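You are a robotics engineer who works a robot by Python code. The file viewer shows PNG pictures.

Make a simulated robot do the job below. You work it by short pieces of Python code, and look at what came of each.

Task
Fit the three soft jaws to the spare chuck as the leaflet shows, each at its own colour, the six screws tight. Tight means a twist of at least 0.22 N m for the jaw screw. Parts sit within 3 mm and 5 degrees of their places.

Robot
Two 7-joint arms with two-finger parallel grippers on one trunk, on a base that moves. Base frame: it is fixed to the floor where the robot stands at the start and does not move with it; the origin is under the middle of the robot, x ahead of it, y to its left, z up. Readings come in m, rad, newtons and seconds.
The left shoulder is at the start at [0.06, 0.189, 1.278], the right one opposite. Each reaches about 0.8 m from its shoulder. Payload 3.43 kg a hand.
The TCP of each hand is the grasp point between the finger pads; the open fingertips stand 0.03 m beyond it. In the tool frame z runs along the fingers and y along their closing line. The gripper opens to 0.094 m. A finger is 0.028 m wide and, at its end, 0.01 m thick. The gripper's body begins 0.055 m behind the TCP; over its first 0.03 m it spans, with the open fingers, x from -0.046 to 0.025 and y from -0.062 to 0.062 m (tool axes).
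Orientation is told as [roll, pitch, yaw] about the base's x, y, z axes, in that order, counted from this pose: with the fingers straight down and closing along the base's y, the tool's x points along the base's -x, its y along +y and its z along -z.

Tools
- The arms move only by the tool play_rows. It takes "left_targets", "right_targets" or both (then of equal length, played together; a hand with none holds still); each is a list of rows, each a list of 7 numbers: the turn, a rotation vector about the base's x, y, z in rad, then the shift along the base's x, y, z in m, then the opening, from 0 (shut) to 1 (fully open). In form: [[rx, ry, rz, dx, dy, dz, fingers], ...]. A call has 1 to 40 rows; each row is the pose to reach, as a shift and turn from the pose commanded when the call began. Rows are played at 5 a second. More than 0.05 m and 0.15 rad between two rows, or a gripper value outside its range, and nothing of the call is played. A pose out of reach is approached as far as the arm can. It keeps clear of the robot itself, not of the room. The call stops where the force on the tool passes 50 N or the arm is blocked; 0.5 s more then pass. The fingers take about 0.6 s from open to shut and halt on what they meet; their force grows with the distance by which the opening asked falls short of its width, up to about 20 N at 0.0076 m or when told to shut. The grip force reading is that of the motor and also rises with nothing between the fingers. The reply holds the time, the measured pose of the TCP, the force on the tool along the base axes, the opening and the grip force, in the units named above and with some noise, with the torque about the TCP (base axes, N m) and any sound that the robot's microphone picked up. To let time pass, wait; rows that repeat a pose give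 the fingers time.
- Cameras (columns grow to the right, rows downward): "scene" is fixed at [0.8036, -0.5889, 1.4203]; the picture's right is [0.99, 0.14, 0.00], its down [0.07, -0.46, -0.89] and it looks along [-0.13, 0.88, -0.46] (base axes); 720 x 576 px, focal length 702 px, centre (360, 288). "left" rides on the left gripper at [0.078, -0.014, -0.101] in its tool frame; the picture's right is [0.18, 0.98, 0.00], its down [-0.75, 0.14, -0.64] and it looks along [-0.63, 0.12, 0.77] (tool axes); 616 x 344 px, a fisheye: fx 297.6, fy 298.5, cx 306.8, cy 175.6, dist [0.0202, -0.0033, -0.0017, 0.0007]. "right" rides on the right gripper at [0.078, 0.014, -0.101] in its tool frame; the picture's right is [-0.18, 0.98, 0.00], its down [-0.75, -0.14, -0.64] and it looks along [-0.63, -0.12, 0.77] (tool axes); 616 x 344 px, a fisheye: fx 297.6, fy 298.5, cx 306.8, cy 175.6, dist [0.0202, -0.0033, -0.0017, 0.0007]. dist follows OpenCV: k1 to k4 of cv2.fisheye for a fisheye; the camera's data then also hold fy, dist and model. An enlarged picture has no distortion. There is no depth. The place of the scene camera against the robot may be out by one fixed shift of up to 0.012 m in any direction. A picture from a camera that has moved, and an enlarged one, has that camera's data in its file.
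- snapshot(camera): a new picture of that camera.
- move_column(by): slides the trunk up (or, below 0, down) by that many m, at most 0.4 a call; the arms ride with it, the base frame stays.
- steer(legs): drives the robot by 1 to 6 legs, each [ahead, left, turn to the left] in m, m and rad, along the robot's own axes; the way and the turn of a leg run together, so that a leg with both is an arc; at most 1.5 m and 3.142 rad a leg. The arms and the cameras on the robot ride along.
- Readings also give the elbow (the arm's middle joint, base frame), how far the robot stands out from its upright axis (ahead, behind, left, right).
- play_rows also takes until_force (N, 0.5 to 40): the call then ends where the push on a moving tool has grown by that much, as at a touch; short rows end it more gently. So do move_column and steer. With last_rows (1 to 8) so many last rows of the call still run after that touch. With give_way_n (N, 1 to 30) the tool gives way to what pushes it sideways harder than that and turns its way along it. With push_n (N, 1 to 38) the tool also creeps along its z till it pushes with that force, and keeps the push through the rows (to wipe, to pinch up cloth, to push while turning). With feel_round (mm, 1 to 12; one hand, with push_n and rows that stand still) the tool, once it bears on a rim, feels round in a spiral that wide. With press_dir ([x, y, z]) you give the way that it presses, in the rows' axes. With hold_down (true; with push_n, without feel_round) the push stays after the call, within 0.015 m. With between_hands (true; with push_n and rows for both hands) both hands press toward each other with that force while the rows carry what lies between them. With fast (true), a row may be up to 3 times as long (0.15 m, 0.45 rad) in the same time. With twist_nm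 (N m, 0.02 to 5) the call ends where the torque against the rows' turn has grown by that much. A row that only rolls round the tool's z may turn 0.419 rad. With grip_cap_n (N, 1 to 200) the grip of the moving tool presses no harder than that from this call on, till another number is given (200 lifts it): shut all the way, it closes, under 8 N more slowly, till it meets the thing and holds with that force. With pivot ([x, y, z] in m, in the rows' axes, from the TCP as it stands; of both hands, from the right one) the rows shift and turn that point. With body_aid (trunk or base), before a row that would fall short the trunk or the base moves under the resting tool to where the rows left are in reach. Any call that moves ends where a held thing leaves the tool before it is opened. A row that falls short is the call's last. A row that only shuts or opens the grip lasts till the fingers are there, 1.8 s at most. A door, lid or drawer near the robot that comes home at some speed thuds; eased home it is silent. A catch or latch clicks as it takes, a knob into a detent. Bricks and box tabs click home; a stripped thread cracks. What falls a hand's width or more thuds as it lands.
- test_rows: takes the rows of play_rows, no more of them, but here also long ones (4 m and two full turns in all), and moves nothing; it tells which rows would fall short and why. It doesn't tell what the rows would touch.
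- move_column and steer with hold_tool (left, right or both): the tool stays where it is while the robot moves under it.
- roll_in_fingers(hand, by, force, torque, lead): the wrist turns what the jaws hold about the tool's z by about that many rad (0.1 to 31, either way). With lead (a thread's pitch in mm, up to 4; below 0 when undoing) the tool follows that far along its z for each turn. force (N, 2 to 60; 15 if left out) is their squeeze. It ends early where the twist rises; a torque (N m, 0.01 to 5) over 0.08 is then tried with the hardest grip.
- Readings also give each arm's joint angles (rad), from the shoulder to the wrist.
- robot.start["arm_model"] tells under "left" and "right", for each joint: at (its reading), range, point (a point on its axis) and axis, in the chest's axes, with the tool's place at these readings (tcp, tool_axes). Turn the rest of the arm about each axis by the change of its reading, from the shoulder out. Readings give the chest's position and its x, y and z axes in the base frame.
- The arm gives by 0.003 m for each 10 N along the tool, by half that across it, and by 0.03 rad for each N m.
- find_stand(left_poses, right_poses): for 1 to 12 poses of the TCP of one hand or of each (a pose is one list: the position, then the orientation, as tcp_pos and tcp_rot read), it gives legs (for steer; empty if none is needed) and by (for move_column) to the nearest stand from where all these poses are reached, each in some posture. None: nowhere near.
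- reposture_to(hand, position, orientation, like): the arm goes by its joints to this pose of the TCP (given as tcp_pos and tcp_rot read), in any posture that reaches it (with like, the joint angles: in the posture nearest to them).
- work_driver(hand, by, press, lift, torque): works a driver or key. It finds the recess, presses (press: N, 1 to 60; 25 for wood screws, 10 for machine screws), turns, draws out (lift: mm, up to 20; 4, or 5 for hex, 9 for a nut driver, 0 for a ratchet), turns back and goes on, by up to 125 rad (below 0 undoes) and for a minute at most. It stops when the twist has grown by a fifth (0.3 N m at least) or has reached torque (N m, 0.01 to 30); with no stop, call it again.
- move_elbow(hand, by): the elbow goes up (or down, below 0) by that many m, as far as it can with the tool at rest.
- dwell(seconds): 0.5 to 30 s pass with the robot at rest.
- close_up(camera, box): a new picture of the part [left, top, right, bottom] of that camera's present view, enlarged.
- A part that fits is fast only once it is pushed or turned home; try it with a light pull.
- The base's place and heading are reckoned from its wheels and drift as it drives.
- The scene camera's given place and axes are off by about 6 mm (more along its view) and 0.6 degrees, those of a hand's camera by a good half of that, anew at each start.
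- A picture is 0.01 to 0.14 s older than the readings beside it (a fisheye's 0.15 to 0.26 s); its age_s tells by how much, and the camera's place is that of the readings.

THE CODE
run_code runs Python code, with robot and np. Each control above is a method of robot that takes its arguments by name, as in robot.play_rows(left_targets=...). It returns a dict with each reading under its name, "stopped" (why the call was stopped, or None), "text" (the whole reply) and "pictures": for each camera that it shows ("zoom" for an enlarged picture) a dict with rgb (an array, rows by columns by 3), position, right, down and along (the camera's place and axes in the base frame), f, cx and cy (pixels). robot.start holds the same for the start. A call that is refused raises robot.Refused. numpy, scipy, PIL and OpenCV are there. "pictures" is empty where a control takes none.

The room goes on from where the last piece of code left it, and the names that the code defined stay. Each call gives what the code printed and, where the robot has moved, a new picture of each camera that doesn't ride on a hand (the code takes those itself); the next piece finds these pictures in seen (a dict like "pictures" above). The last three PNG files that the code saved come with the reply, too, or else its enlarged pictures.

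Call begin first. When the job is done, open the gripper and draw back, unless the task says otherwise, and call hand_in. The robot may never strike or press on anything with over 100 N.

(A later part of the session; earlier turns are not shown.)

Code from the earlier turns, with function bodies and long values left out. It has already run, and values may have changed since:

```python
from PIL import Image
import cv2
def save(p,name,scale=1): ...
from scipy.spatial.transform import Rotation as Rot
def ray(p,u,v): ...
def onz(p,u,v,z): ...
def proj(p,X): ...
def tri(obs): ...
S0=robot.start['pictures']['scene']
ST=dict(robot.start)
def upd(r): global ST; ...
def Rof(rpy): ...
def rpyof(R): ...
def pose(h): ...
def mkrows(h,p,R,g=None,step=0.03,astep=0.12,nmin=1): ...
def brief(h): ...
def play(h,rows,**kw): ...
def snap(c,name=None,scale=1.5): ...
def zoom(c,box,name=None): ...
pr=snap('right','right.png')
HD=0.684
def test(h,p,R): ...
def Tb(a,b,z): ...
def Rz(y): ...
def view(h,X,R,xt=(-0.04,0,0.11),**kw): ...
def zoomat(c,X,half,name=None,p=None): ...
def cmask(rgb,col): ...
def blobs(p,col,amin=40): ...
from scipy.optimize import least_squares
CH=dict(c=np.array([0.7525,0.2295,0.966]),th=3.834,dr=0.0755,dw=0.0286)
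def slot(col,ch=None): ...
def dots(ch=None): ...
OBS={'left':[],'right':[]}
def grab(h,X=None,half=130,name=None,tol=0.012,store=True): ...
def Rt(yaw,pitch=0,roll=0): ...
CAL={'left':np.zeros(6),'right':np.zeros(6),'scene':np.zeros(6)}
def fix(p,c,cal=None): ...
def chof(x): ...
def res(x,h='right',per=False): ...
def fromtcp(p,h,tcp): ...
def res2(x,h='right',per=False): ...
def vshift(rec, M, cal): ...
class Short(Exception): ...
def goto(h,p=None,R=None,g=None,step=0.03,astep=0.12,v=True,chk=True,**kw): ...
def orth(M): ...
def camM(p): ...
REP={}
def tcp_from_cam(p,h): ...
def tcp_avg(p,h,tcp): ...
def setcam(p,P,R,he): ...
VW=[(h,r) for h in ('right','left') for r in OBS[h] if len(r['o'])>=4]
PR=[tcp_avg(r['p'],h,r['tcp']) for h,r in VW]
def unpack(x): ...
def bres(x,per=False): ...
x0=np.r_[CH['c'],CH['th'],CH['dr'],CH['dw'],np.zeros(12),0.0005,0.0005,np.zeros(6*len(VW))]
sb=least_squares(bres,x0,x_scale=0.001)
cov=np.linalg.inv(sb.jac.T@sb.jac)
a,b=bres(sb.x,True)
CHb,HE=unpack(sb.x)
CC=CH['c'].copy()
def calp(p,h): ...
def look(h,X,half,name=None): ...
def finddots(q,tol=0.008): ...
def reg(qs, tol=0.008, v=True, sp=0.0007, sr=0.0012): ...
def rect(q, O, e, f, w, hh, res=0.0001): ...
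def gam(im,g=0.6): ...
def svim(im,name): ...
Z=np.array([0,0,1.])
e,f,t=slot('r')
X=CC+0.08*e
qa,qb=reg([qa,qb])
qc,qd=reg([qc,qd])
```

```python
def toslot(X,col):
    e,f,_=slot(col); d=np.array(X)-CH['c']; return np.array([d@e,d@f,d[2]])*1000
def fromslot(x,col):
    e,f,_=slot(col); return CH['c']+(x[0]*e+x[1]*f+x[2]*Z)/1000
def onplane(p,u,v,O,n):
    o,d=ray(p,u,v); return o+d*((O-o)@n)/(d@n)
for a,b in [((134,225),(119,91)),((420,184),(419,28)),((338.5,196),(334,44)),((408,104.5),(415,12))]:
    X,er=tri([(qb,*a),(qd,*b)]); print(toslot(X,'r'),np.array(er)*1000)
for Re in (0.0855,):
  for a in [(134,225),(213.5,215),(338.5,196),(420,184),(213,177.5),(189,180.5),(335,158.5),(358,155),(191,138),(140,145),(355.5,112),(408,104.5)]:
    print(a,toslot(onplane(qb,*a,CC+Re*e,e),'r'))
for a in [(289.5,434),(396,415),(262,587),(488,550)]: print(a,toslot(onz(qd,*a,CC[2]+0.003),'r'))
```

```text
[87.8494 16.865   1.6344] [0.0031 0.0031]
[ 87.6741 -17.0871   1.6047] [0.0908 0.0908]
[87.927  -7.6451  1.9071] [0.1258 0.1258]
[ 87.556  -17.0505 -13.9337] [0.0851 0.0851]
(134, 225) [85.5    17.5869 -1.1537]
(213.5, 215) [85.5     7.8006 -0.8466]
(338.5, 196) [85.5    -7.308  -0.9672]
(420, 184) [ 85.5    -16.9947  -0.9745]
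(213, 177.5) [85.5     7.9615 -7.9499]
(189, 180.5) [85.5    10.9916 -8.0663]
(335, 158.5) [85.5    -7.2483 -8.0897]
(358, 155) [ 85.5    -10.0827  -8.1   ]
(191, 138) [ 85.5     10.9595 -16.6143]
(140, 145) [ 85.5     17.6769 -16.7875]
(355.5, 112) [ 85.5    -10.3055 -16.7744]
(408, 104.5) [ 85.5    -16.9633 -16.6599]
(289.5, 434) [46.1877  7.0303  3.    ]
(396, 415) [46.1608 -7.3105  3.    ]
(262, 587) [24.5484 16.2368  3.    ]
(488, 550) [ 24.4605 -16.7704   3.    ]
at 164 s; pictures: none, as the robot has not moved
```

```python
for a in [(134,225),(213.5,215),(338.5,196),(420,184),(213,177.5),(189,180.5),(335,158.5),(358,155),(191,138),(140,145),(355.5,112),(408,104.5)]:
    print(a,toslot(onplane(qb,*a,CC+0.0878*e,e),'r'))
for a in [(289.5,434),(396,415),(262,587),(488,550)]: print(a,toslot(onz(qd,*a,CC[2]+0.0017),'r'))
print(toslot(onz(qd,289,395,CC[2]-0.0137),'r'),toslot(onz(qb,265,365,CC[2]-0.0137),'r'))
N1=(onz(qa,215,120,0.897)+onz(qa,252,99,0.897))/2; print(onz(qa,215,120,0.897),onz(qa,252,99,0.897))
d=onz(qa,215,120,0.897)-onz(qa,252,99,0.897); y1=np.arctan2(d[1],d[0]); print(y1)
goto('right',pose('right')[0]+[0,0,0.03],v=False)
view('right',N1,Rz(y1+np.pi-0.0),(0.0,0,0.13))
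n1a=look('right',N1,35); svim(gam(n1a['rgb']),'z1.png')
```

```text
(134, 225) [87.8    16.8771  1.5754]
(213.5, 215) [87.8     7.2911  1.8762]
(338.5, 196) [87.8    -7.5081  1.7581]
(420, 184) [ 87.8    -16.9965   1.751 ]
(213, 177.5) [87.8     7.4487 -5.0817]
(189, 180.5) [87.8    10.4168 -5.1956]
(335, 158.5) [87.8    -7.4497 -5.2186]
(358, 155) [ 87.8    -10.226   -5.2286]
(191, 138) [ 87.8     10.3853 -13.5687]
(140, 145) [ 87.8     16.9653 -13.7384]
(355.5, 112) [ 87.8    -10.4443 -13.7254]
(408, 104.5) [ 87.8    -16.9657 -13.6133]
(289.5, 434) [45.6777  7.2254  1.7   ]
(396, 415) [45.6507 -7.2394  1.7   ]
(262, 587) [23.8514 16.5115  1.7   ]
(488, 550) [ 23.7626 -16.7811   1.7   ]
[ 45.3155   8.2689 -13.7   ] [ 45.345   8.669 -13.7  ]
[0.6469 0.1271 0.897 ] [0.6304 0.1382 0.897 ]
-0.5930172709741263
right t 168.0 p [0.6396 0.1308 1.0288] rpy [-0.001  0.006  2.549] F [-1.0, 0.4, -0.1] T [0.02, 0.01, 0.0] w 0.0939 gf 0.0 stop: None
at 169 s; pictures: scene, z1.png
```

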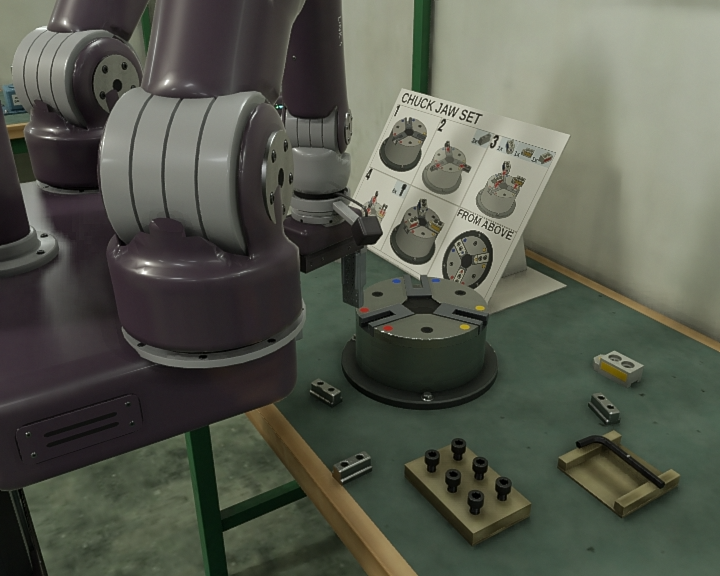

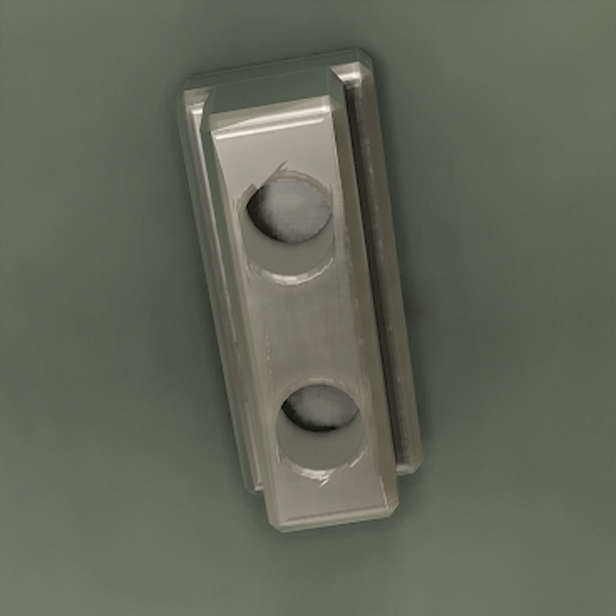

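```python
view('right',N1,Rz(y1+np.pi),(-0.06,0,0.075))
n1b=look('right',N1-[0,0,0.008],35); svim(gam(n1b['rgb']),'z1.png')
goto('right',pose('right')[0]+[0,0,0.05],v=False)
view('right',N1,Rz(y1+np.pi/2),(-0.0,0,0.11))
n1c=look('right',N1-[0,0,0.008],38); svim(gam(n1c['rgb']),'z2.png')
sc=zoom('scene',[295,370,355,415]); svim(gam(sc['rgb']),'z3.png')
```

```text
right t 169.7 p [0.6864 0.1018 0.9725] rpy [-0.011 -0.003  2.558] F [-4.6, 0.0, 8.4] T [0.37, -0.21, 0.27] w 0.0934 gf 0.1 stop: None
Traceback (most recent call last):
  File "code24", line 5, in <module>
    view('right',N1,Rz(y1+np.pi/2),(-0.0,0,0.11))
    ~~~~^^^^^^^^^^^^^^^^^^^^^^^^^^^^^^^^^^^^^^^^^
  File "code10", line 9, in view
    goto(h,np.array(X)-R@np.array(xt),R,**kw); upd(robot.dwell(seconds=0.6))
    ~~~~^^^^^^^^^^^^^^^^^^^^^^^^^^^^^^^^^^^^^
  File "code17", line 8, in goto
    if 'every row is in reach' not in t: raise Short(t)
                                         ^^^^^^^^^^^^^^
Short: right hand would fall short: row 14 (row 14: the arm would meet the robot's body; short by 0.004 m and 0.087 rad; the last pose is in reach with the trunk moved by 0.05 m; with body_aid the robot looks for a place from which the rows are in reach)
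at 172 s; pictures: scene, z1.png
```

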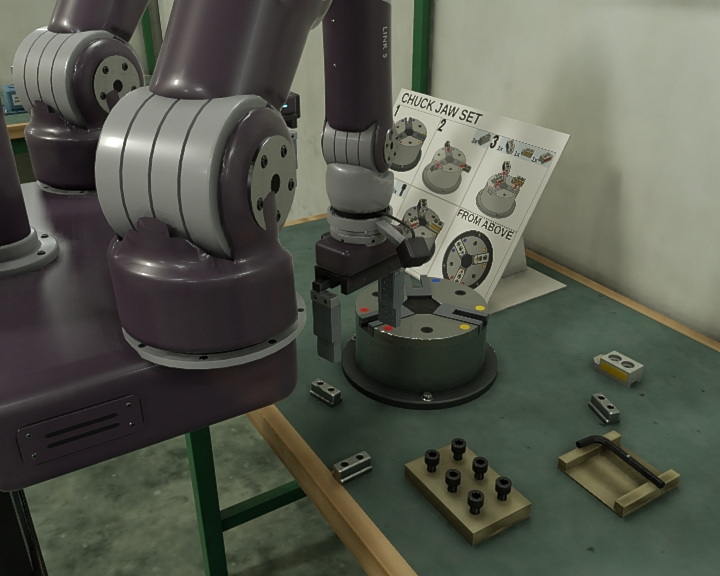

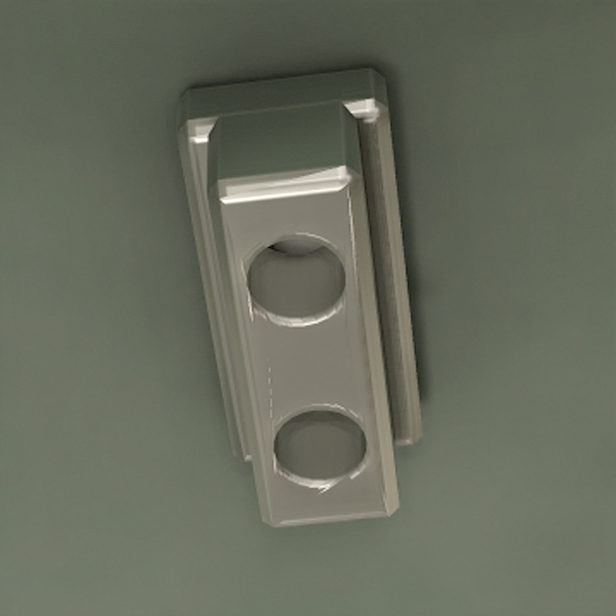

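```python
def handpts(h,w):
    pts=[]
    for s in (1,-1):
        for z in np.linspace(-0.055,0.03,18):
            th=0.010 if z>0.012 else (0.017 if z>-0.03 else 0.024)
            for x in (-0.014,0,0.014):
                for y in (w/2,w/2+th): pts.append((x,s*y,z))
    for x in np.linspace(-0.046,0.025,5):
        for y in np.linspace(-0.064,0.064,9):
            for z in (-0.055,-0.085,-0.12,-0.2): pts.append((x,y,z))
    c=HE[h][0]
    for d in [(1,0,0),(0,1,0),(0,-1,0),(0,0,1),(0,0,-1),(.7,0,.7),(.7,0,-.7)]: pts.append(tuple(c+np.array([0.012,0,-0.014])+0.03*np.array(d)))
    return np.array(pts)
ZT=0.877
LEAF=(np.array([0.855,0.385,0.878]),np.array([0.575,0.632,0.878]))
EXTRA=[]
def clear(h,P,R,w):
    X=P+handpts(h,w)@R.T; out={}
    out['table']=(X[:,2]-ZT).min()
    def cyl(c,r,top):
        dr=np.hypot(X[:,0]-c[0],X[:,1]-c[1])-r; dz=X[:,2]-top
        return np.where((dr>0)&(dz>0),np.hypot(dr,dz),np.maximum(dr,dz)).min()
    out['chuck']=cyl(CH['c'],0.088,CH['c'][2]+0.0018); out['flange']=cyl(CH['c'],0.112,ZT+0.018)
    a,b=LEAF; eb=(b-a)/np.linalg.norm(b-a); nb=np.array([eb[1],-eb[0],0]); up=np.cos(0.6)*Z+np.sin(0.6)*nb; nn=np.cross(eb,up)
    d=X-a; s=d@eb; u=d@up; n=d@nn
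    out['leaf']=np.sqrt(np.maximum(0,np.maximum(-s,s-0.375))**2+np.maximum(0,np.maximum(-u,u-0.31))**2+n**2).min()-0.01
    for nm,c,r,top in EXTRA: out[nm]=cyl(c,r,top)
    return out
def pathclear(h,rows,margin=0.004,skip=()):
    P,R=pose(h); w0=ST[h+'_gripper_width']; worst={}
    for r in rows:
        for w in {w0,r[6]*0.094 if r[6]*0.094>w0 else w0}:
            for k,v in clear(h,P+np.array(r[3:6]),Rot.from_rotvec(r[:3]).as_matrix()@R,w).items(): worst[k]=min(v,worst.get(k,9))
    return {k:round(v,4) for k,v in worst.items() if v<margin and k not in skip}
def goto(h,p=None,R=None,g=None,step=0.03,astep=0.12,v=True,chk=True,skip=(),margin=0.004,**kw):
    rows=mkrows(h,p,R,g,step,astep)
    assert len(rows)<=40,len(rows)
    bad=pathclear(h,mkrows(h,p,R,g,0.005,0.05),margin,skip)
    if bad: raise Short('clearance '+str(bad))
    if chk:
        t=robot.test_rows(**{h+'_targets':[[float(x) for x in r] for r in rows]})['text']
        if 'every row is in reach' not in t: raise Short(t)
    r=play(h,rows,**kw)
    if v: brief(h)
    P,Rc=pose(h)
    if chk and not kw.get('until_force'):
        if r['stopped'] or (p is not None and np.linalg.norm(P-p)>0.006) or (R is not None and Rot.from_matrix(R@Rc.T).magnitude()>0.04): raise Short(r['text'])
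    return r
print(clear('right',np.array([0.6864,0.1018,0.9725]),Rz(2.55),0.094))
brief('right')
for a,b,c in [((286,226),(296,279),(215,120)),((320,427),(320,444),(252,99))]:
    print(tri([(n1a,*a),(n1b,*b)]),tri([(n1a,*a),(n1b,*b),(qa,*c)]))
```

```text
{'table': np.float64(0.0655), 'chuck': np.float64(-0.007549464102692693), 'flange': np.float64(0.04749999999999999), 'leaf': np.float64(0.26826675785039084)}
right t 171.7 p [0.6892 0.101  1.0205] rpy [-0.003 -0.004  2.552] F [-0.4, 0.3, -0.2] T [0.0, 0.02, -0.02] w 0.0942 gf 0.2 stop: None
(array([0.6468, 0.1272, 0.898 ]), [0.0001400396589818594, 0.00014003965898184046]) (array([0.6467, 0.1272, 0.8978]), [0.00021197669782880793, 7.917383800902928e-05, 0.000143341083316944])
(array([0.6301, 0.1393, 0.8971]), [5.524613587571976e-05, 5.524613587569952e-05]) (array([0.6304, 0.1387, 0.8979]), [0.0004208369526944605, 0.0002226733000148476, 0.000571884533440584])
at 172 s; pictures: none, as the robot has not moved
```

```python
def draw(q,lines,im=None,col=(255,0,255),S=1,g=0.6):
    if im is None:
        im=gam(q['rgb'],g).copy()
        if S!=1: im=cv2.resize(im,None,fx=S,fy=S,interpolation=cv2.INTER_CUBIC)
    for L in lines:
        uv=(proj(q,np.array(L))+0.5)*S-0.5
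        cv2.polylines(im,[np.round(uv*16).astype(np.int32)],False,col,1,cv2.LINE_AA,4)
    return im
def circ(c,r,e=np.array([1.,0,0]),f=np.array([0,1.,0]),n=40):
    a=np.linspace(0,2*np.pi,n); return np.array(c)+r*(np.cos(a)[:,None]*e+np.sin(a)[:,None]*f)
def octa(L,W,c,z): 
    l,w=L/2,W/2
    return np.array([(l,w-c,z),(l-c,w,z),(-l+c,w,z),(-l,w-c,z),(-l,-w+c,z),(-l+c,-w,z),(l-c,-w,z),(l,-w+c,z),(l,w-c,z)])
NUT=dict(L=42,w1=14,w2=20,hf=7.5,H=20,c=1.2,hs=20,hr=4.6)
def nutlines(n=NUT):
    c=n['c']  # origin: middle of the top face, mm
    Ls=[octa(n['L']-2*c,n['w1']-2*c,0.01,0),octa(n['L'],n['w1'],c,-c),octa(n['L'],n['w2'],c,-n['H']+n['hf']-c),octa(n['L'],n['w2'],c,-n['H']+c),circ((n['hs']/2,0,0),n['hr']),circ((-n['hs']/2,0,0),n['hr'])]
    return [l/1000 for l in Ls]
def place(lines,P,R): return [np.array(l)@R.T+P for l in lines]
def Rzz(y): return Rot.from_euler('z',y).as_matrix()
ims=[]
for q,a,b in [(n1a,(286,226),(320,427)),(n1b,(296,279),(320,444))]:
    A=onz(q,*a,0.8975);B=onz(q,*b,0.8975); d=A-B; print(np.linalg.norm(d),np.arctan2(d[1],d[0]))
    ims.append(draw(q,place(nutlines(),(A+B)/2,Rzz(np.arctan2(d[1],d[0]))),S=1.5))
svim(ims[0],'z1.png');svim(ims[1],'z2.png')
```

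```text
0.020381338741768017 -0.6182688292103203
0.020008597104695436 -0.6265697127434229
at 172 s; pictures: z1.png, z2.png
```

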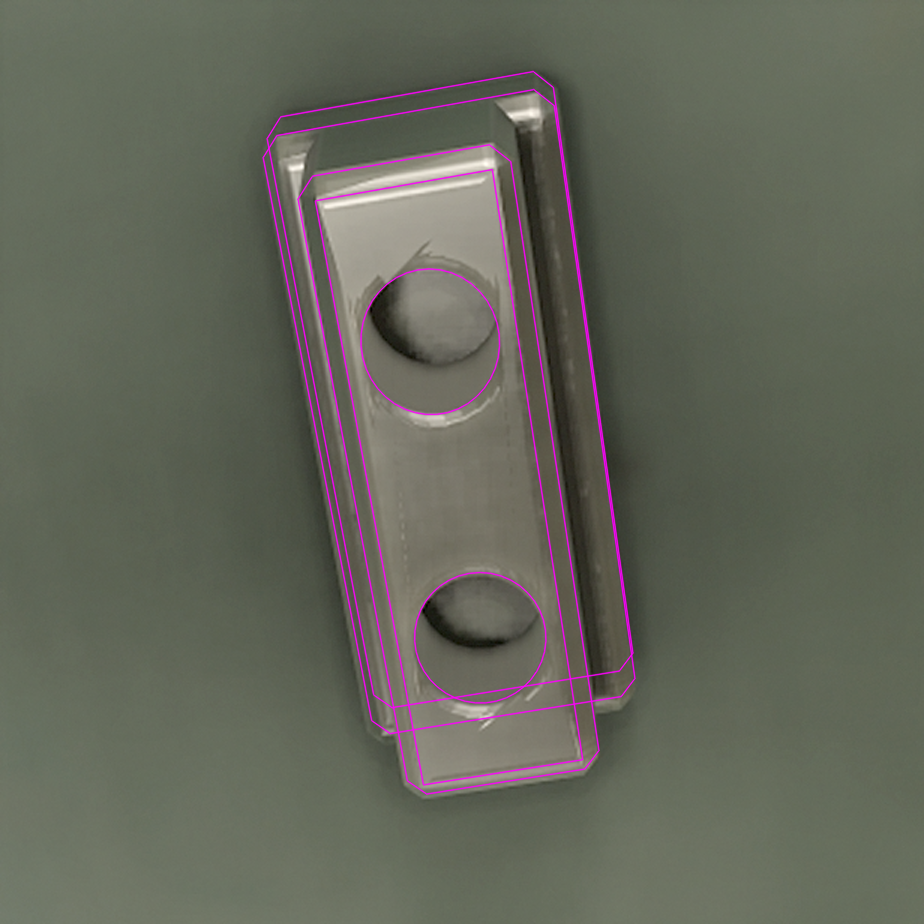

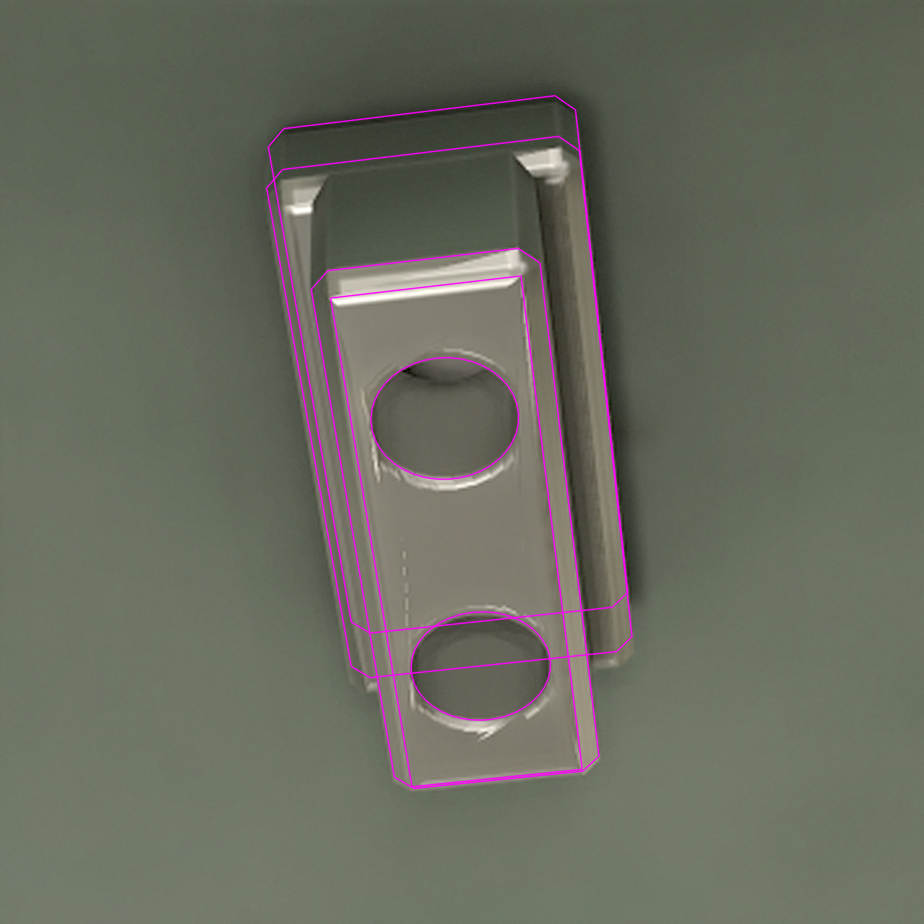

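```python
goto('right',pose('right')[0]+[0,0,0.05],v=False)
def toolcam(p,h): return setcam(p,np.zeros(3),np.eye(3),HE[h])
tc=toolcam(pr,'right')
for uv in [(187,352),(712,288)]: print('rail',onz(tc,uv[0]/1.5,uv[1]/1.5,-0.055))
for uv in [(307,177),(333,238),(592,128),(594,200)]: print('tip',onplane(tc,uv[0]/1.5,uv[1]/1.5,np.array([0,0.047*np.sign(uv[0]-450),0]),np.array([0,1.,0])))
goto('right',Tb(-0.13,-0.17,1.03),Rz(HD+1.2))
s1=calp(snap('right','z1.png'),'right')
goto('right',Tb(0.03,-0.22,1.05),Rz(HD))
s2=calp(snap('right','z2.png'),'right')
```

```text
rail [ 0.0227 -0.0486 -0.055 ]
rail [ 0.0223  0.0487 -0.055 ]
tip [ 0.0156 -0.047   0.0258]
tip [-0.0109 -0.047   0.0261]
tip [0.0168 0.047  0.0229]
tip [-0.0097  0.047   0.0227]
right t 176.1 p [0.7593 0.0171 1.031 ] rpy [0.006 0.004 1.883] F [-0.1, 0.5, 0.4] T [0.02, 0.02, 0.02] w 0.0942 gf 0.1 stop: None
right t 178.7 p [0.9123 0.0808 1.0487] rpy [-0.005  0.005  0.68 ] F [-0.4, 0.7, -0.3] T [-0.01, 0.01, -0.02] w 0.0942 gf 0.0 stop: None
at 179 s; pictures: scene, z1.png, z2.png
```

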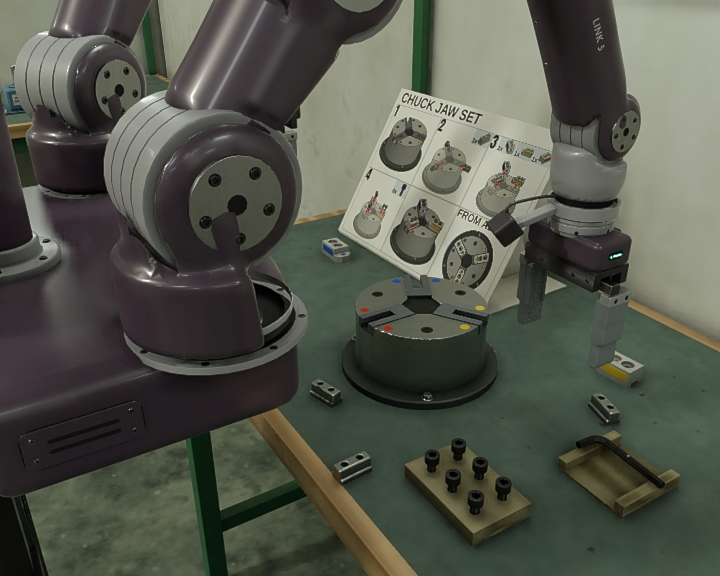

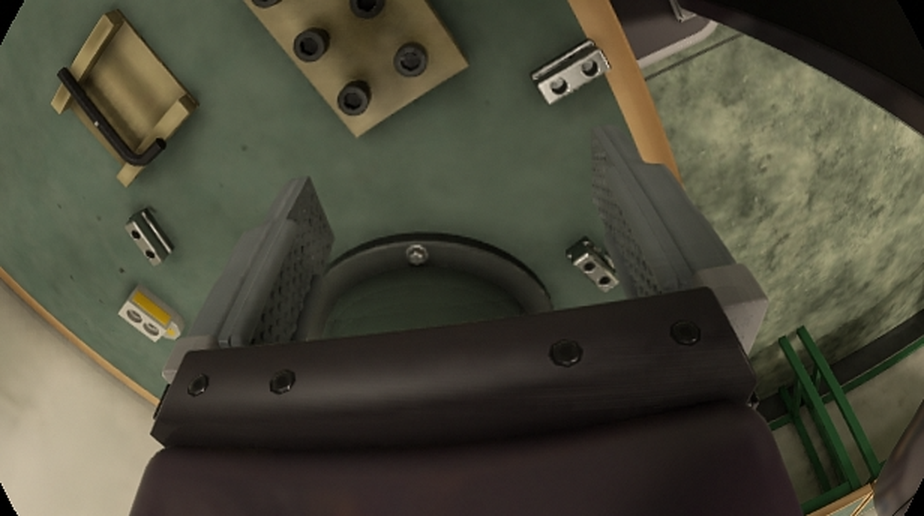

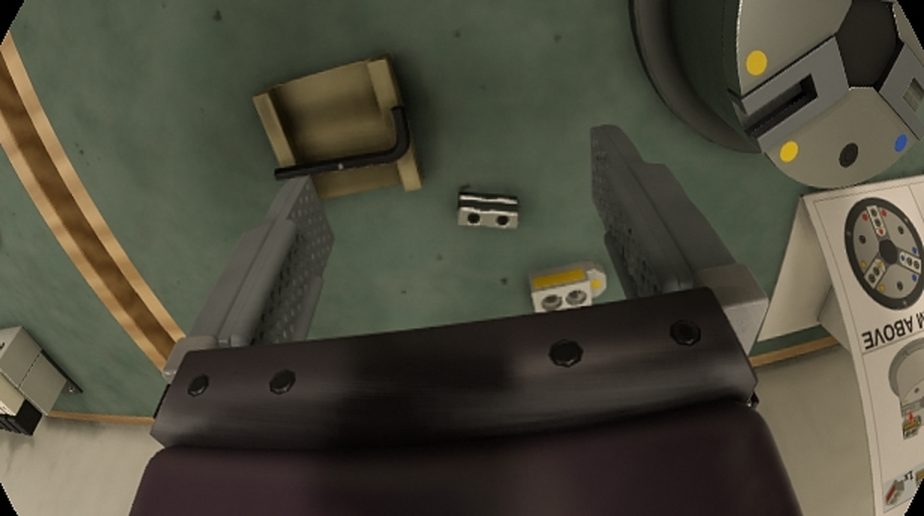

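```python
ZN=0.8975
def two(q,a,b,z,s=1):
    A=onz(q,a[0]/s,a[1]/s,z);B=onz(q,b[0]/s,b[1]/s,z); d=A-B
    return (A+B)/2,np.arctan2(d[1],d[0]),np.linalg.norm(d)
N2=two(s1,(559,86),(590,68),ZN,1.5); N3=two(s2,(474,218),(502,220),ZN,1.5); print(N2,N3)
print('yellow',tri([(s1,134/1.5,315/1.5),(s2,551/1.5,301/1.5)]),tri([(s1,152/1.5,328/1.5),(s2,575/1.5,297/1.5)]))
print('screws',[onz(s1,u/1.5,v/1.5,0.92) for u,v in [(353,101),(411,62),(308,46)]])
def handpts(h,w):
    pts=[]
    for s in (1,-1):
        for z in np.linspace(-0.055,0.03,18):
            th=0.010 if z>0.012 else (0.017 if z>-0.03 else 0.022)
            for x in (-0.014,0,0.014):
                for y in (w/2,w/2+th): pts.append((x,s*y,z))
    for x in np.linspace(-0.025,0.025,5):
        for y in np.linspace(-0.053,0.053,9): pts.append((x,y,-0.055))
    for x in np.linspace(-0.046,0.025,5):
        for y in np.linspace(-0.056,0.056,9):
            for z in (-0.065 if x<-0.025 else -0.06,-0.085,-0.12,-0.2): pts.append((x,y,z))
    c=HE[h][0]
    for d in [(1,0,0),(0,1,0),(0,-1,0),(0,0,1),(0,0,-1),(.7,0,.7),(.7,0,-.7)]: pts.append(tuple(c+np.array([0.012,0,-0.014])+0.03*np.array(d)))
    return np.array(pts)
def grip(h,g,n=1,**kw):
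    r=play(h,[[0,0,0,0,0,0,g]]*n,**kw); brief(h); return r
goto('right',Tb(-0.05,-0.17,1.0),Rz(HD+1.57))
grip('right',0.16)
q=look('right',pose('right')[0],75); svim(gam(q['rgb']),'z1.png')
u,v=proj(S0,pose('right')[0])[0]
sc=zoom('scene',[u-75,v-90,u+75,v+30]); svim(gam(sc['rgb'],0.8),'z2.png')
```

```text
(array([ 0.6946, -0.0021,  0.8975]), np.float64(0.7413130956868305), np.float64(0.019979844851473298)) (array([0.986 , 0.1461, 0.8975]), np.float64(-1.1533010088083158), np.float64(0.01942098761343018))
yellow (array([1.0249, 0.2256, 0.9048]), [0.0009771952407540308, 0.0009771952407538836]) (array([1.0131, 0.2427, 0.9023]), [1.5912126815599077e-06, 1.5912126816013822e-06])
screws [array([0.8087, 0.0192, 0.92  ]), array([ 0.7812, -0.0034,  0.92  ]), array([ 0.8321, -0.0084,  0.92  ])]
right t 182.0 p [0.8206 0.0687 1.0019] rpy [ 0.001 -0.006  2.26 ] F [-0.2, 0.1, 0.1] T [-0.05, 0.01, 0.01] w 0.0942 gf 0.1 stop: None
right t 182.7 p [0.8209 0.0691 1.0018] rpy [ 0.005 -0.001  2.261] F [-0.6, -0.1, 0.4] T [0.01, 0.0, 0.03] w 0.0149 gf 0.0 stop: None
at 183 s; pictures: scene, z1.png, z2.png
```

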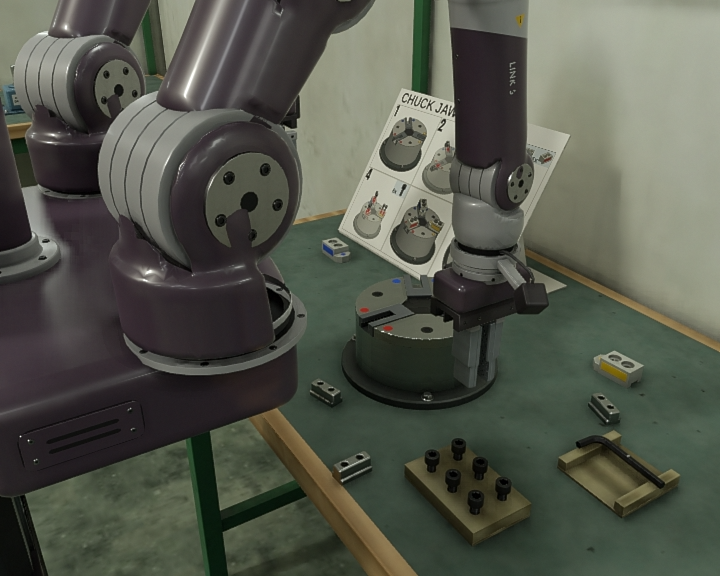

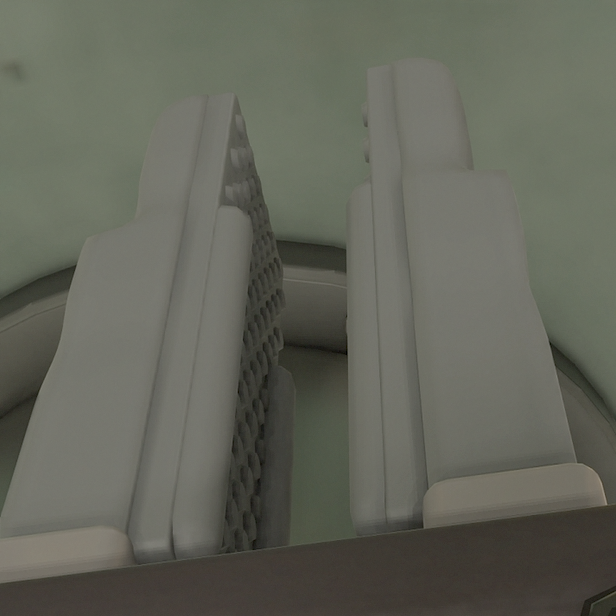

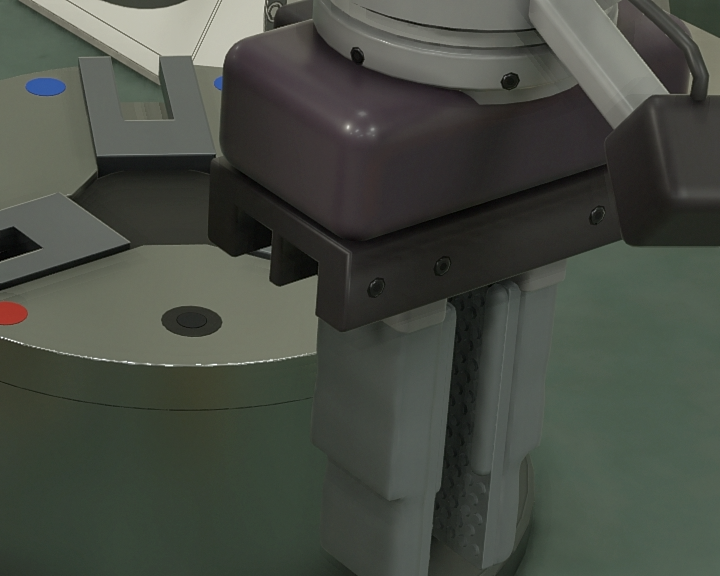

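```python
tq=toolcam(q,'right')
for uv in [(234,94),(368,68),(150,120),(450,72),(137,217),(472,170),(86,238),(508,172),(250,215),(349,200)]:
    print(uv,onplane(tq,*uv,np.array([0.014,0,0]),np.array([1.,0,0]))*1000)
goto('right',[0.735,0.06,0.95],Rz(HD+1.57))
goto('right',[0.735,0.06,0.914])
r=goto('right',[0.735,0.06,0.900],step=0.001,until_force=2.5,skip=('table',))
print(r['text'][:600])
upd(robot.dwell(seconds=1)); brief('right'); print(calp(snap('right'),'right')['tP'])
goto('right',[0.735,0.06,0.96],skip=('table',))
```

```text
(234, 94) [14.     -8.0057 28.707 ]
(368, 68) [14.      8.6496 29.3927]
(150, 120) [ 14.     -18.2727  25.5897]
(450, 72) [14.     18.2739 24.4565]
(137, 217) [ 14.     -16.8382   3.0053]
(472, 170) [14.     18.7556  1.3727]
(86, 238) [ 14.     -22.0483   0.4086]
(508, 172) [14.     22.2418 -0.1664]
(250, 215) [14.     -4.3185 -0.346 ]
(349, 200) [14.      6.0249 -0.5689]
right t 184.0 p [0.735  0.0586 0.9496] rpy [-0.001 -0.001  2.248] F [0.4, 1.3, -0.6] T [0.0, -0.01, 0.03] w 0.0149 gf 0.0 stop: None
right t 184.8 p [0.7357 0.059  0.9152] rpy [-0.001 -0.005  2.25 ] F [-0.9, -0.1, 0.8] T [-0.02, 0.01, -0.01] w 0.0149 gf 0.0 stop: None
right t 186.8 p [0.7345 0.0595 0.9092] rpy [-0.003 -0.005  2.25 ] F [-0.2, -0.2, 0.3] T [0.01, 0.0, -0.01] w 0.0149 gf 0.0 stop: stopped in row 8 (right hand): the force on the tool changed by as much as was asked; the commanded pose now lies on the row's line, as far along as the tool got
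time: 186.8
left_tcp_pos: [0.5058, 0.418, 1.1054]
left_tcp_rot: [-0.002, 0.001, 0.684]
left_wrist_force: [-0.2, -0.5, -0.2]
left_wrist_torque: [-0.01, 0.0, 0.01]
left_gripper_width: 0.0938
left_grip_force: 0.0
left_joint angles: [0.506, 0.569, -0.215, 2.347, 0.002, 0.44, -0.503]
left_elbow: [0.4519, 0.2835, 1.5406]
right_tcp_pos: [0.7345, 0.0595, 0.9092]
right_tcp_rot: [-0.003, -0.005, 2.25]
right_wrist_force: [-0.2, -0.2, 0.3]
right_wrist_torque: [0.01, 0.0, -0.01]
right_gripper_width: 0.0149
right_grip_force: 0.0
right_joint angles: [-0.438, 0.368, 1.192, 1.564, 0.278, 0.014, -1.41]
right_el
right t 187.8 p [0.7345 0.0596 0.9092] rpy [-0.003 -0.005  2.25 ] F [0.4, -0.5, -1.0] T [0.01, 0.02, 0.0] w 0.0149 gf 0.1 stop: None
[0.7338 0.0608 0.9096]
right t 188.7 p [0.7338 0.0614 0.9591] rpy [-0.005 -0.007  2.25 ] F [-0.1, -0.1, -0.5] T [-0.03, -0.01, 0.01] w 0.0149 gf 0.1 stop: None
at 189 s; pictures: scene
```

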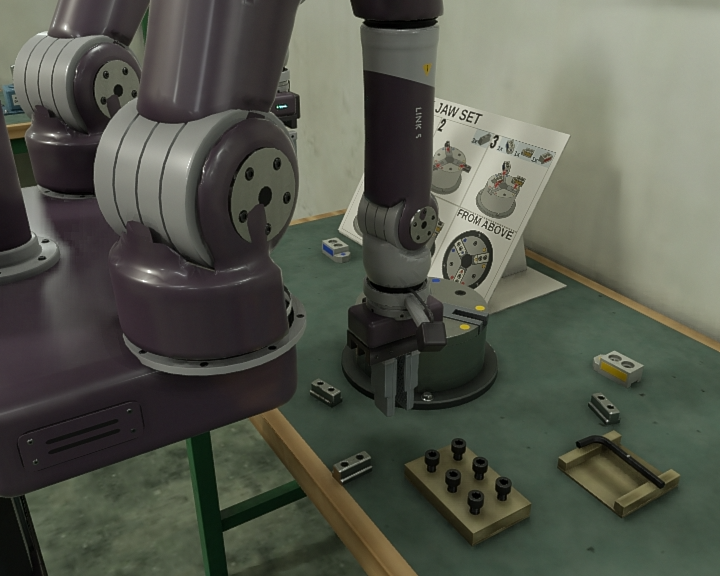

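```python
def Rzc(h,p,yaw):
    # unwrap yaw so that joint 7 stays in range; returns the list of intermediate yaws
    return Rz(yaw)
def turnto(h,p,yaw,g=None,**kw):
    # go to an upright pose, turning the way that keeps joint 7 within range
    P,R=pose(h); y0=rpyof(R)[2]
    sh=np.array(ST['chest position'])+np.array(ST['chest axes']).T@np.array([0.058,0.189 if h=='left' else -0.189,0])
    az=lambda X: np.arctan2(X[1]-sh[1],X[0]-sh[0])
    wrap=lambda a:(a+np.pi)%(2*np.pi)-np.pi
    p=np.array(p if p is not None else P)
    r0=wrap(y0-az(P)); r1=wrap(yaw-az(p)); dy=r1-r0+wrap(az(p)-az(P))
    n=int(np.ceil(abs(dy)/2.5+1e-9))
    for i in range(1,n+1): r=goto(h,P+(p-P)*i/n,Rz(y0+dy*i/n),g,**kw)
    return r
yw=N2[1]+np.pi; xa=-np.array([np.cos(yw),np.sin(yw),0])
G=N2[0]-0.019*xa; G[2]=ZN+0.030-0.009
turnto('right',G+[0,0,0.035],yw,g=0.42); upd(robot.dwell(seconds=0.6)); print(ST['right_joint angles'])
q=look('right',N2[0],45)
svim(draw(q,place(nutlines(),N2[0],Rzz(N2[1])),S=1.3),'z1.png')
```

```text
right t 191.9 p [ 0.6809 -0.0149  0.9544] rpy [ 0.     0.001 -2.398] F [0.5, 0.7, 0.8] T [-0.03, 0.02, 0.03] w 0.0396 gf 0.0 stop: None
[-0.529, 0.147, 1.183, 2.011, -0.002, -0.202, -2.67]
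at 193 s; pictures: scene, z1.png
```

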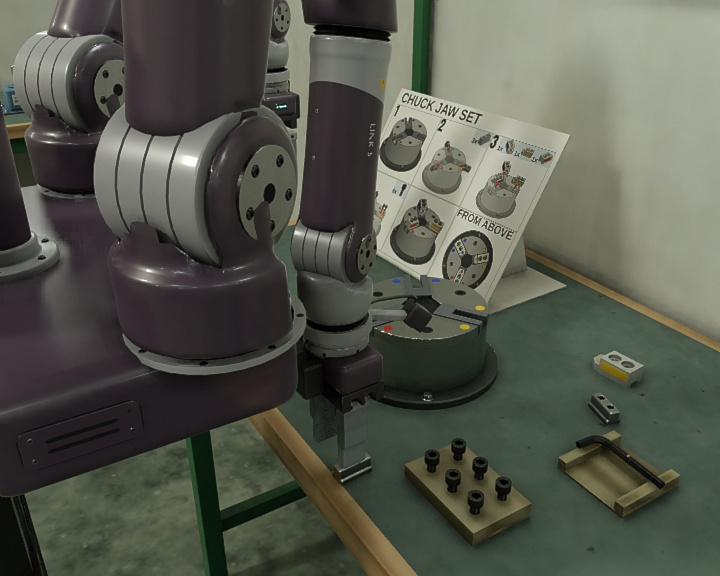

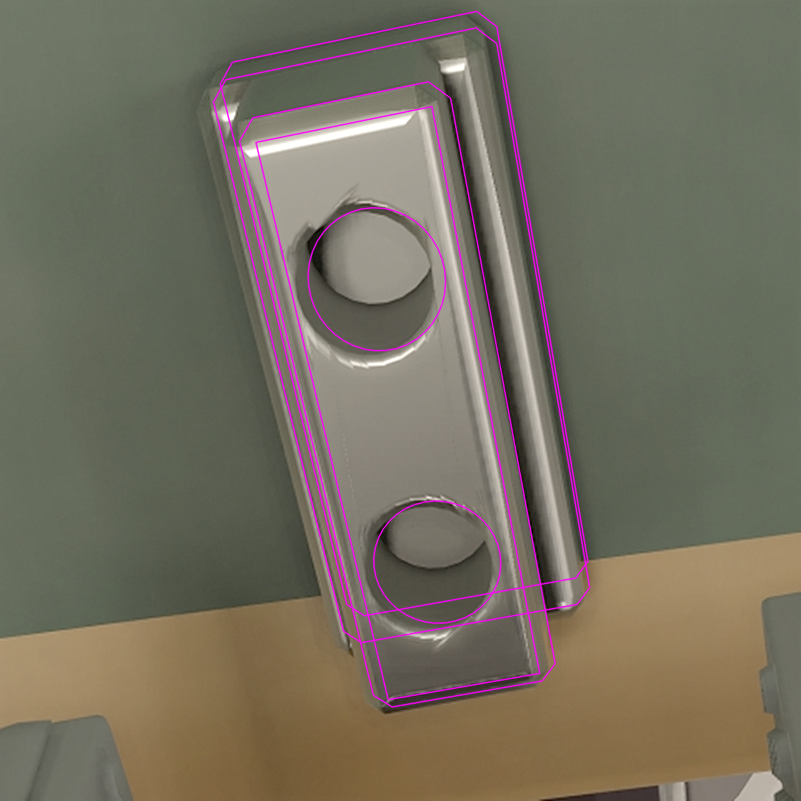

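```python
N2=two(q,(364,282),(430,566),ZN,1.3); print(N2)
yw=N2[1]+np.pi; xa=-np.array([np.cos(yw),np.sin(yw),0])
G=N2[0]-0.019*xa; G[2]=ZN+0.030-0.009
goto('right',G,Rz(yw),step=0.005,until_force=6)
upd(robot.dwell(seconds=0.5)); g0=calp(snap('right'),'right'); print(g0['tP'])
grip('right',0.0,3)
upd(robot.dwell(seconds=0.5)); g1=look('right',N2[0],55); print(g1['tP'])
goto('right',G+[0,0,0.03],step=0.006); upd(robot.dwell(seconds=0.5))
g2=look('right',N2[0]+[0,0,0.03],55)
svim(draw(g1,place(nutlines(),N2[0],Rzz(N2[1])),S=1.3),'z1.png'); svim(draw(g2,[],S=1.3),'z2.png')
```

```text
(array([ 0.6941, -0.0017,  0.8975]), np.float64(0.7565956815888164), np.float64(0.020191621403075195))
right t 194.5 p [ 0.6783 -0.0151  0.92  ] rpy [ 0.001 -0.003 -2.384] F [0.1, 0.0, -0.1] T [0.0, 0.02, 0.02] w 0.0396 gf 0.1 stop: None
[ 0.6779 -0.0156  0.9201]
right t 195.9 p [ 0.6788 -0.0146  0.9196] rpy [ 0.001 -0.003 -2.384] F [-1.0, 0.1, 0.0] T [-0.01, -0.03, 0.03] w 0.0137 gf 20.3 stop: None
[ 0.6785 -0.0161  0.919 ]
right t 197.8 p [ 0.6799 -0.015   0.9469] rpy [ 0.003 -0.003 -2.384] F [-0.8, 0.1, -0.7] T [-0.01, 0.04, -0.01] w 0.0137 gf 19.5 stop: None
at 198 s; pictures: scene, z1.png, z2.png
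```

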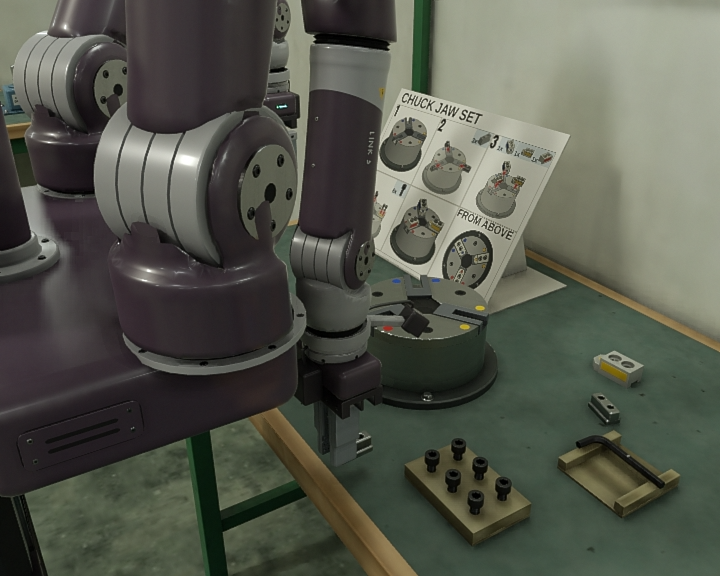

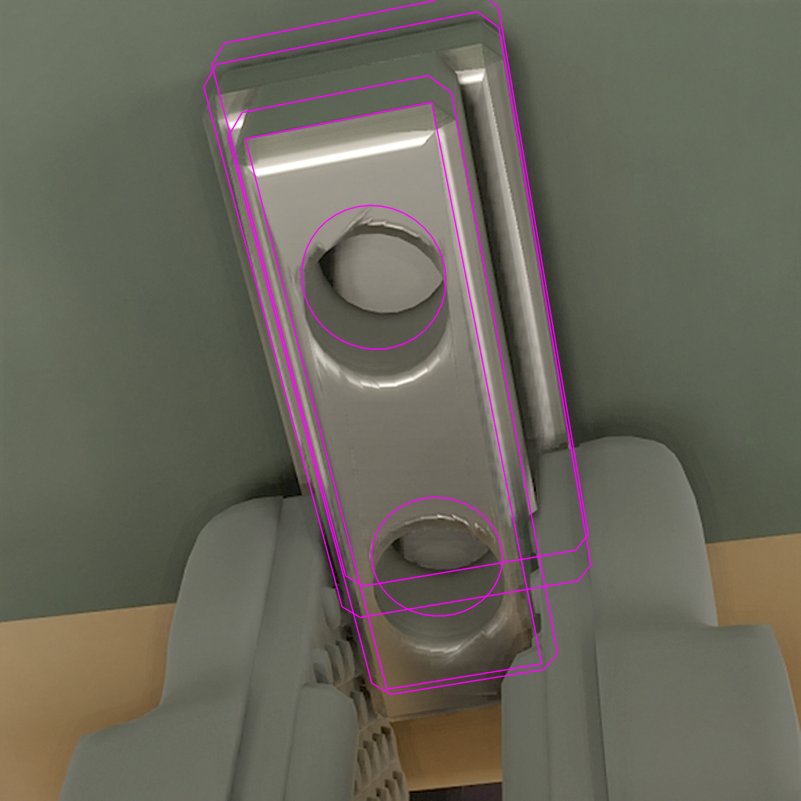

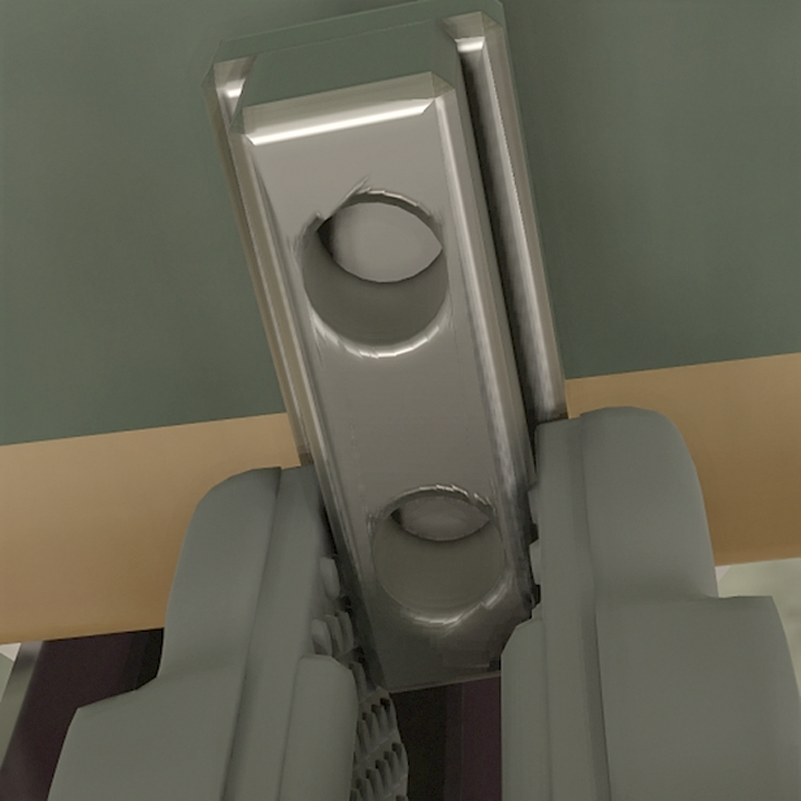

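```python
goto('right',[0.70,0.0,1.0],v=False)
goto('right',Tb(-0.1,-0.25,1.02),Rz(HD+2.2),v=False)
sc=zoom('scene',[345,255,500,355]); sc['cx']-=0.5; sc['cy']-=0.5
D=dots(); o={}
for col in 'ryb':
    for b in blobs(sc,col):
        if b[4]>0.45: continue
        P=onz(sc,b[0],b[1],CH['c'][2]); k=min([(col,1),(col,-1)],key=lambda k:np.linalg.norm(P-D[k]-[0.012,-0.02,0]))
        print(col,np.round(b,1),P-D[k])
        if np.linalg.norm(P-D[k])<0.04: o[k]=b[:2]
def fs(x):
    q=fix(sc,'scene',x)
    return np.r_[((proj(q,np.array([D[k] for k in o]))-np.array(list(o.values())))/0.2).ravel(),x/np.array([0.02]*3+[0.015]*3)]
s=least_squares(fs,np.zeros(6),x_scale=0.001); print(s.x,s.fun); CAL['scene']=s.x
def slook(X,half,name=None):
    q=fix(S0,'scene'); u,v=proj(q,X)[0]
    z=zoom('scene',[u-half*1.25,v-half,u+half*1.25,v+half],name); z['cx']-=0.5; z['cy']-=0.5
    return fix(z,'scene')
def slotlines(col):
    Re=87.8;T=1.75
    sec=[(17,T),(7.4,T),(7.4,-5.2),(10.4,-5.2),(10.4,-13.65),(17,-13.65),(17,T)]
    Ls=[[(Re,y,z) for y,z in sec],[(Re,-y,z) for y,z in sec],[(Re,7.4,T),(45.6,7.4,T),(45.6,-7.4,T),(Re,-7.4,T)],[(Re,17,T),(23.8,17,T),(23.8,-17,T),(Re,-17,T)]]
    return [np.array([fromslot(x,col) for x in L]) for L in Ls]
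svim(draw(fix(sc,'scene'),sum([slotlines(c) for c in 'ryb'],[]),S=1.6),'z1.png')
```

```text
r [199.3 395.6  22.3  43.7   0.4] [ 0.0165 -0.0051  0.    ]
r [ 89.9 310.9  20.1  41.2   0.3] [ 0.0169 -0.0066  0.    ]
r [546.3 186.5   6.7   9.5   0.4] [0.1423 0.0887 0.    ]
r [496.8 159.6  11.3  15.7   0.3] [0.1271 0.1047 0.    ]
b [238.8 176.5  17.2  38.3   0.3] [ 0.0166 -0.0088  0.    ]
b [421.  173.6  17.   38.2   0.3] [ 0.0158 -0.0084  0.    ]
b [546.   44.9   8.   10.6   0.2] [0.052  0.0913 0.    ]
b [503.3  34.3  10.8  14.2   0.4] [0.0378 0.0977 0.    ]
[-0.0144  0.0039 -0.0034  0.0092 -0.0015  0.0043] [-0.1446  0.091   0.2302 -0.1138 -0.2325  0.0765  0.1455 -0.0561 -0.7192  0.1971 -0.1711  0.6101 -0.1022  0.2897]
at 201 s; pictures: scene, z1.png
```

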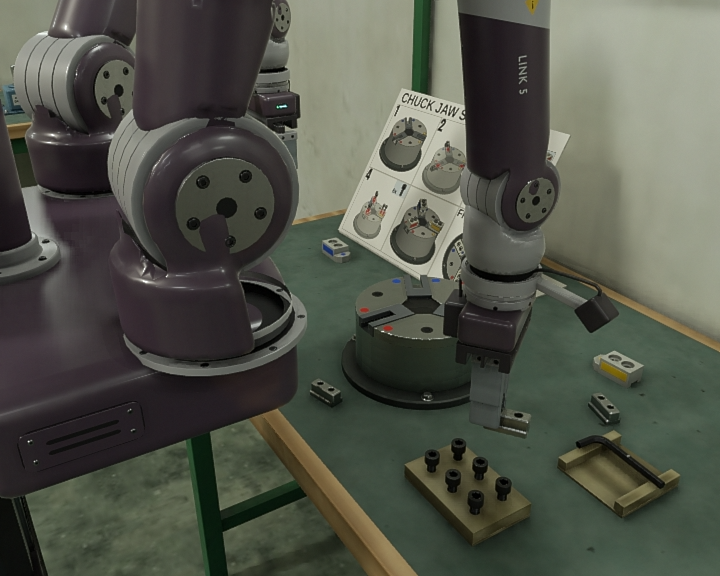

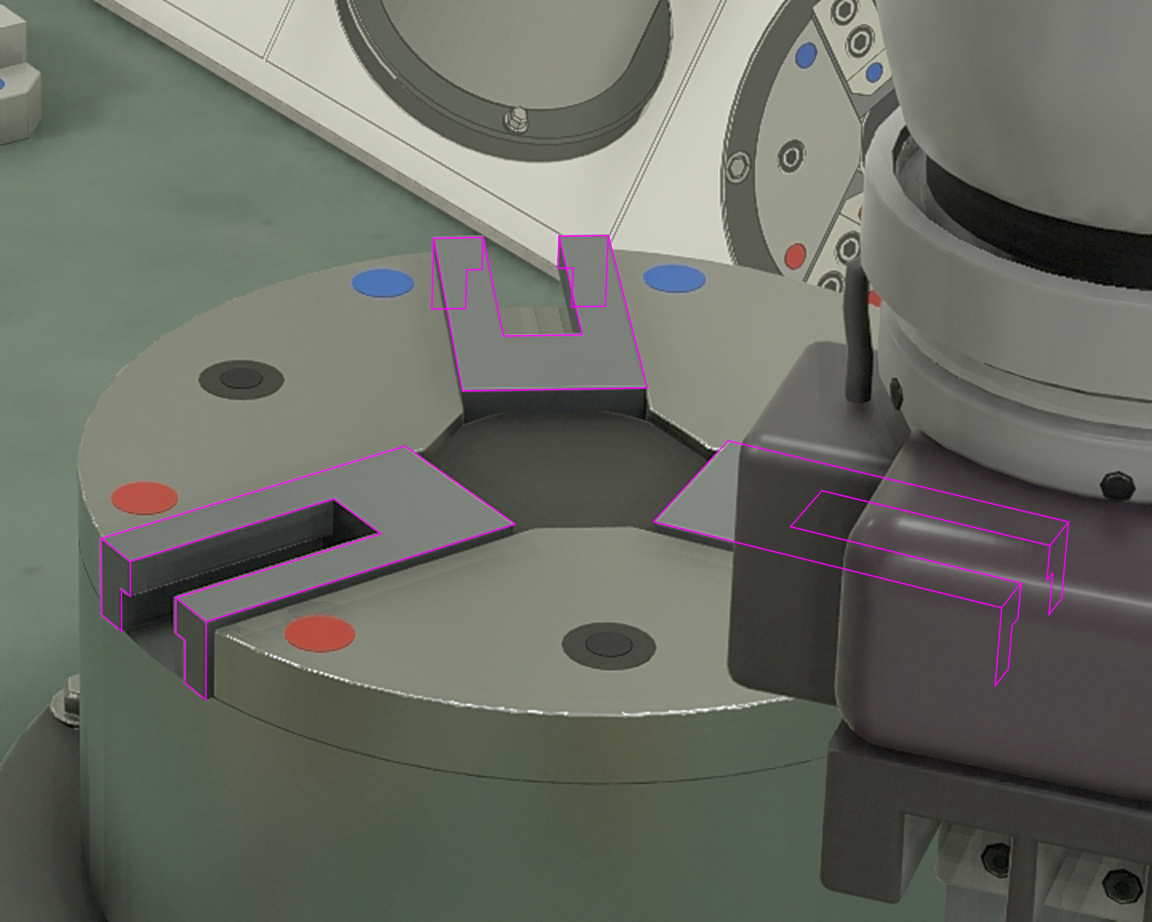

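```python
goto('right',pose('right')[0]+[0,0,0.02],v=False)
e,f,t=slot('r')
turnto('right',CC+0.04*e+[0,0,0.066],t); upd(robot.dwell(seconds=0.6))
P,R=pose('right'); Xn=P+R@np.array([0.018,0,0.021])
qa=look('right',CC+0.04*e,172); qb=look('right',Xn,58)
qa,qb=reg([qa,qb])
sn=slook(Xn-[0,0,0.008],28)
svim(gam(qa['rgb']),'z1.png'); svim(draw(qb,[],S=1.5),'z2.png'); svim(draw(sn,[],S=1.5),'z3.png')
```

```text
right t 204.6 p [0.7209 0.2091 1.0398] rpy [ 0.002  0.005 -2.45 ] F [-0.3, 0.1, -0.7] T [-0.01, 0.04, 0.02] w 0.0137 gf 20.1 stop: None
reg [1, 0] [ 0.41 -0.48 -0.34 -0.18 -0.09 -0.1 ] res 0.06
at 205 s; pictures: scene, z1.png, z2.png, z3.png
```

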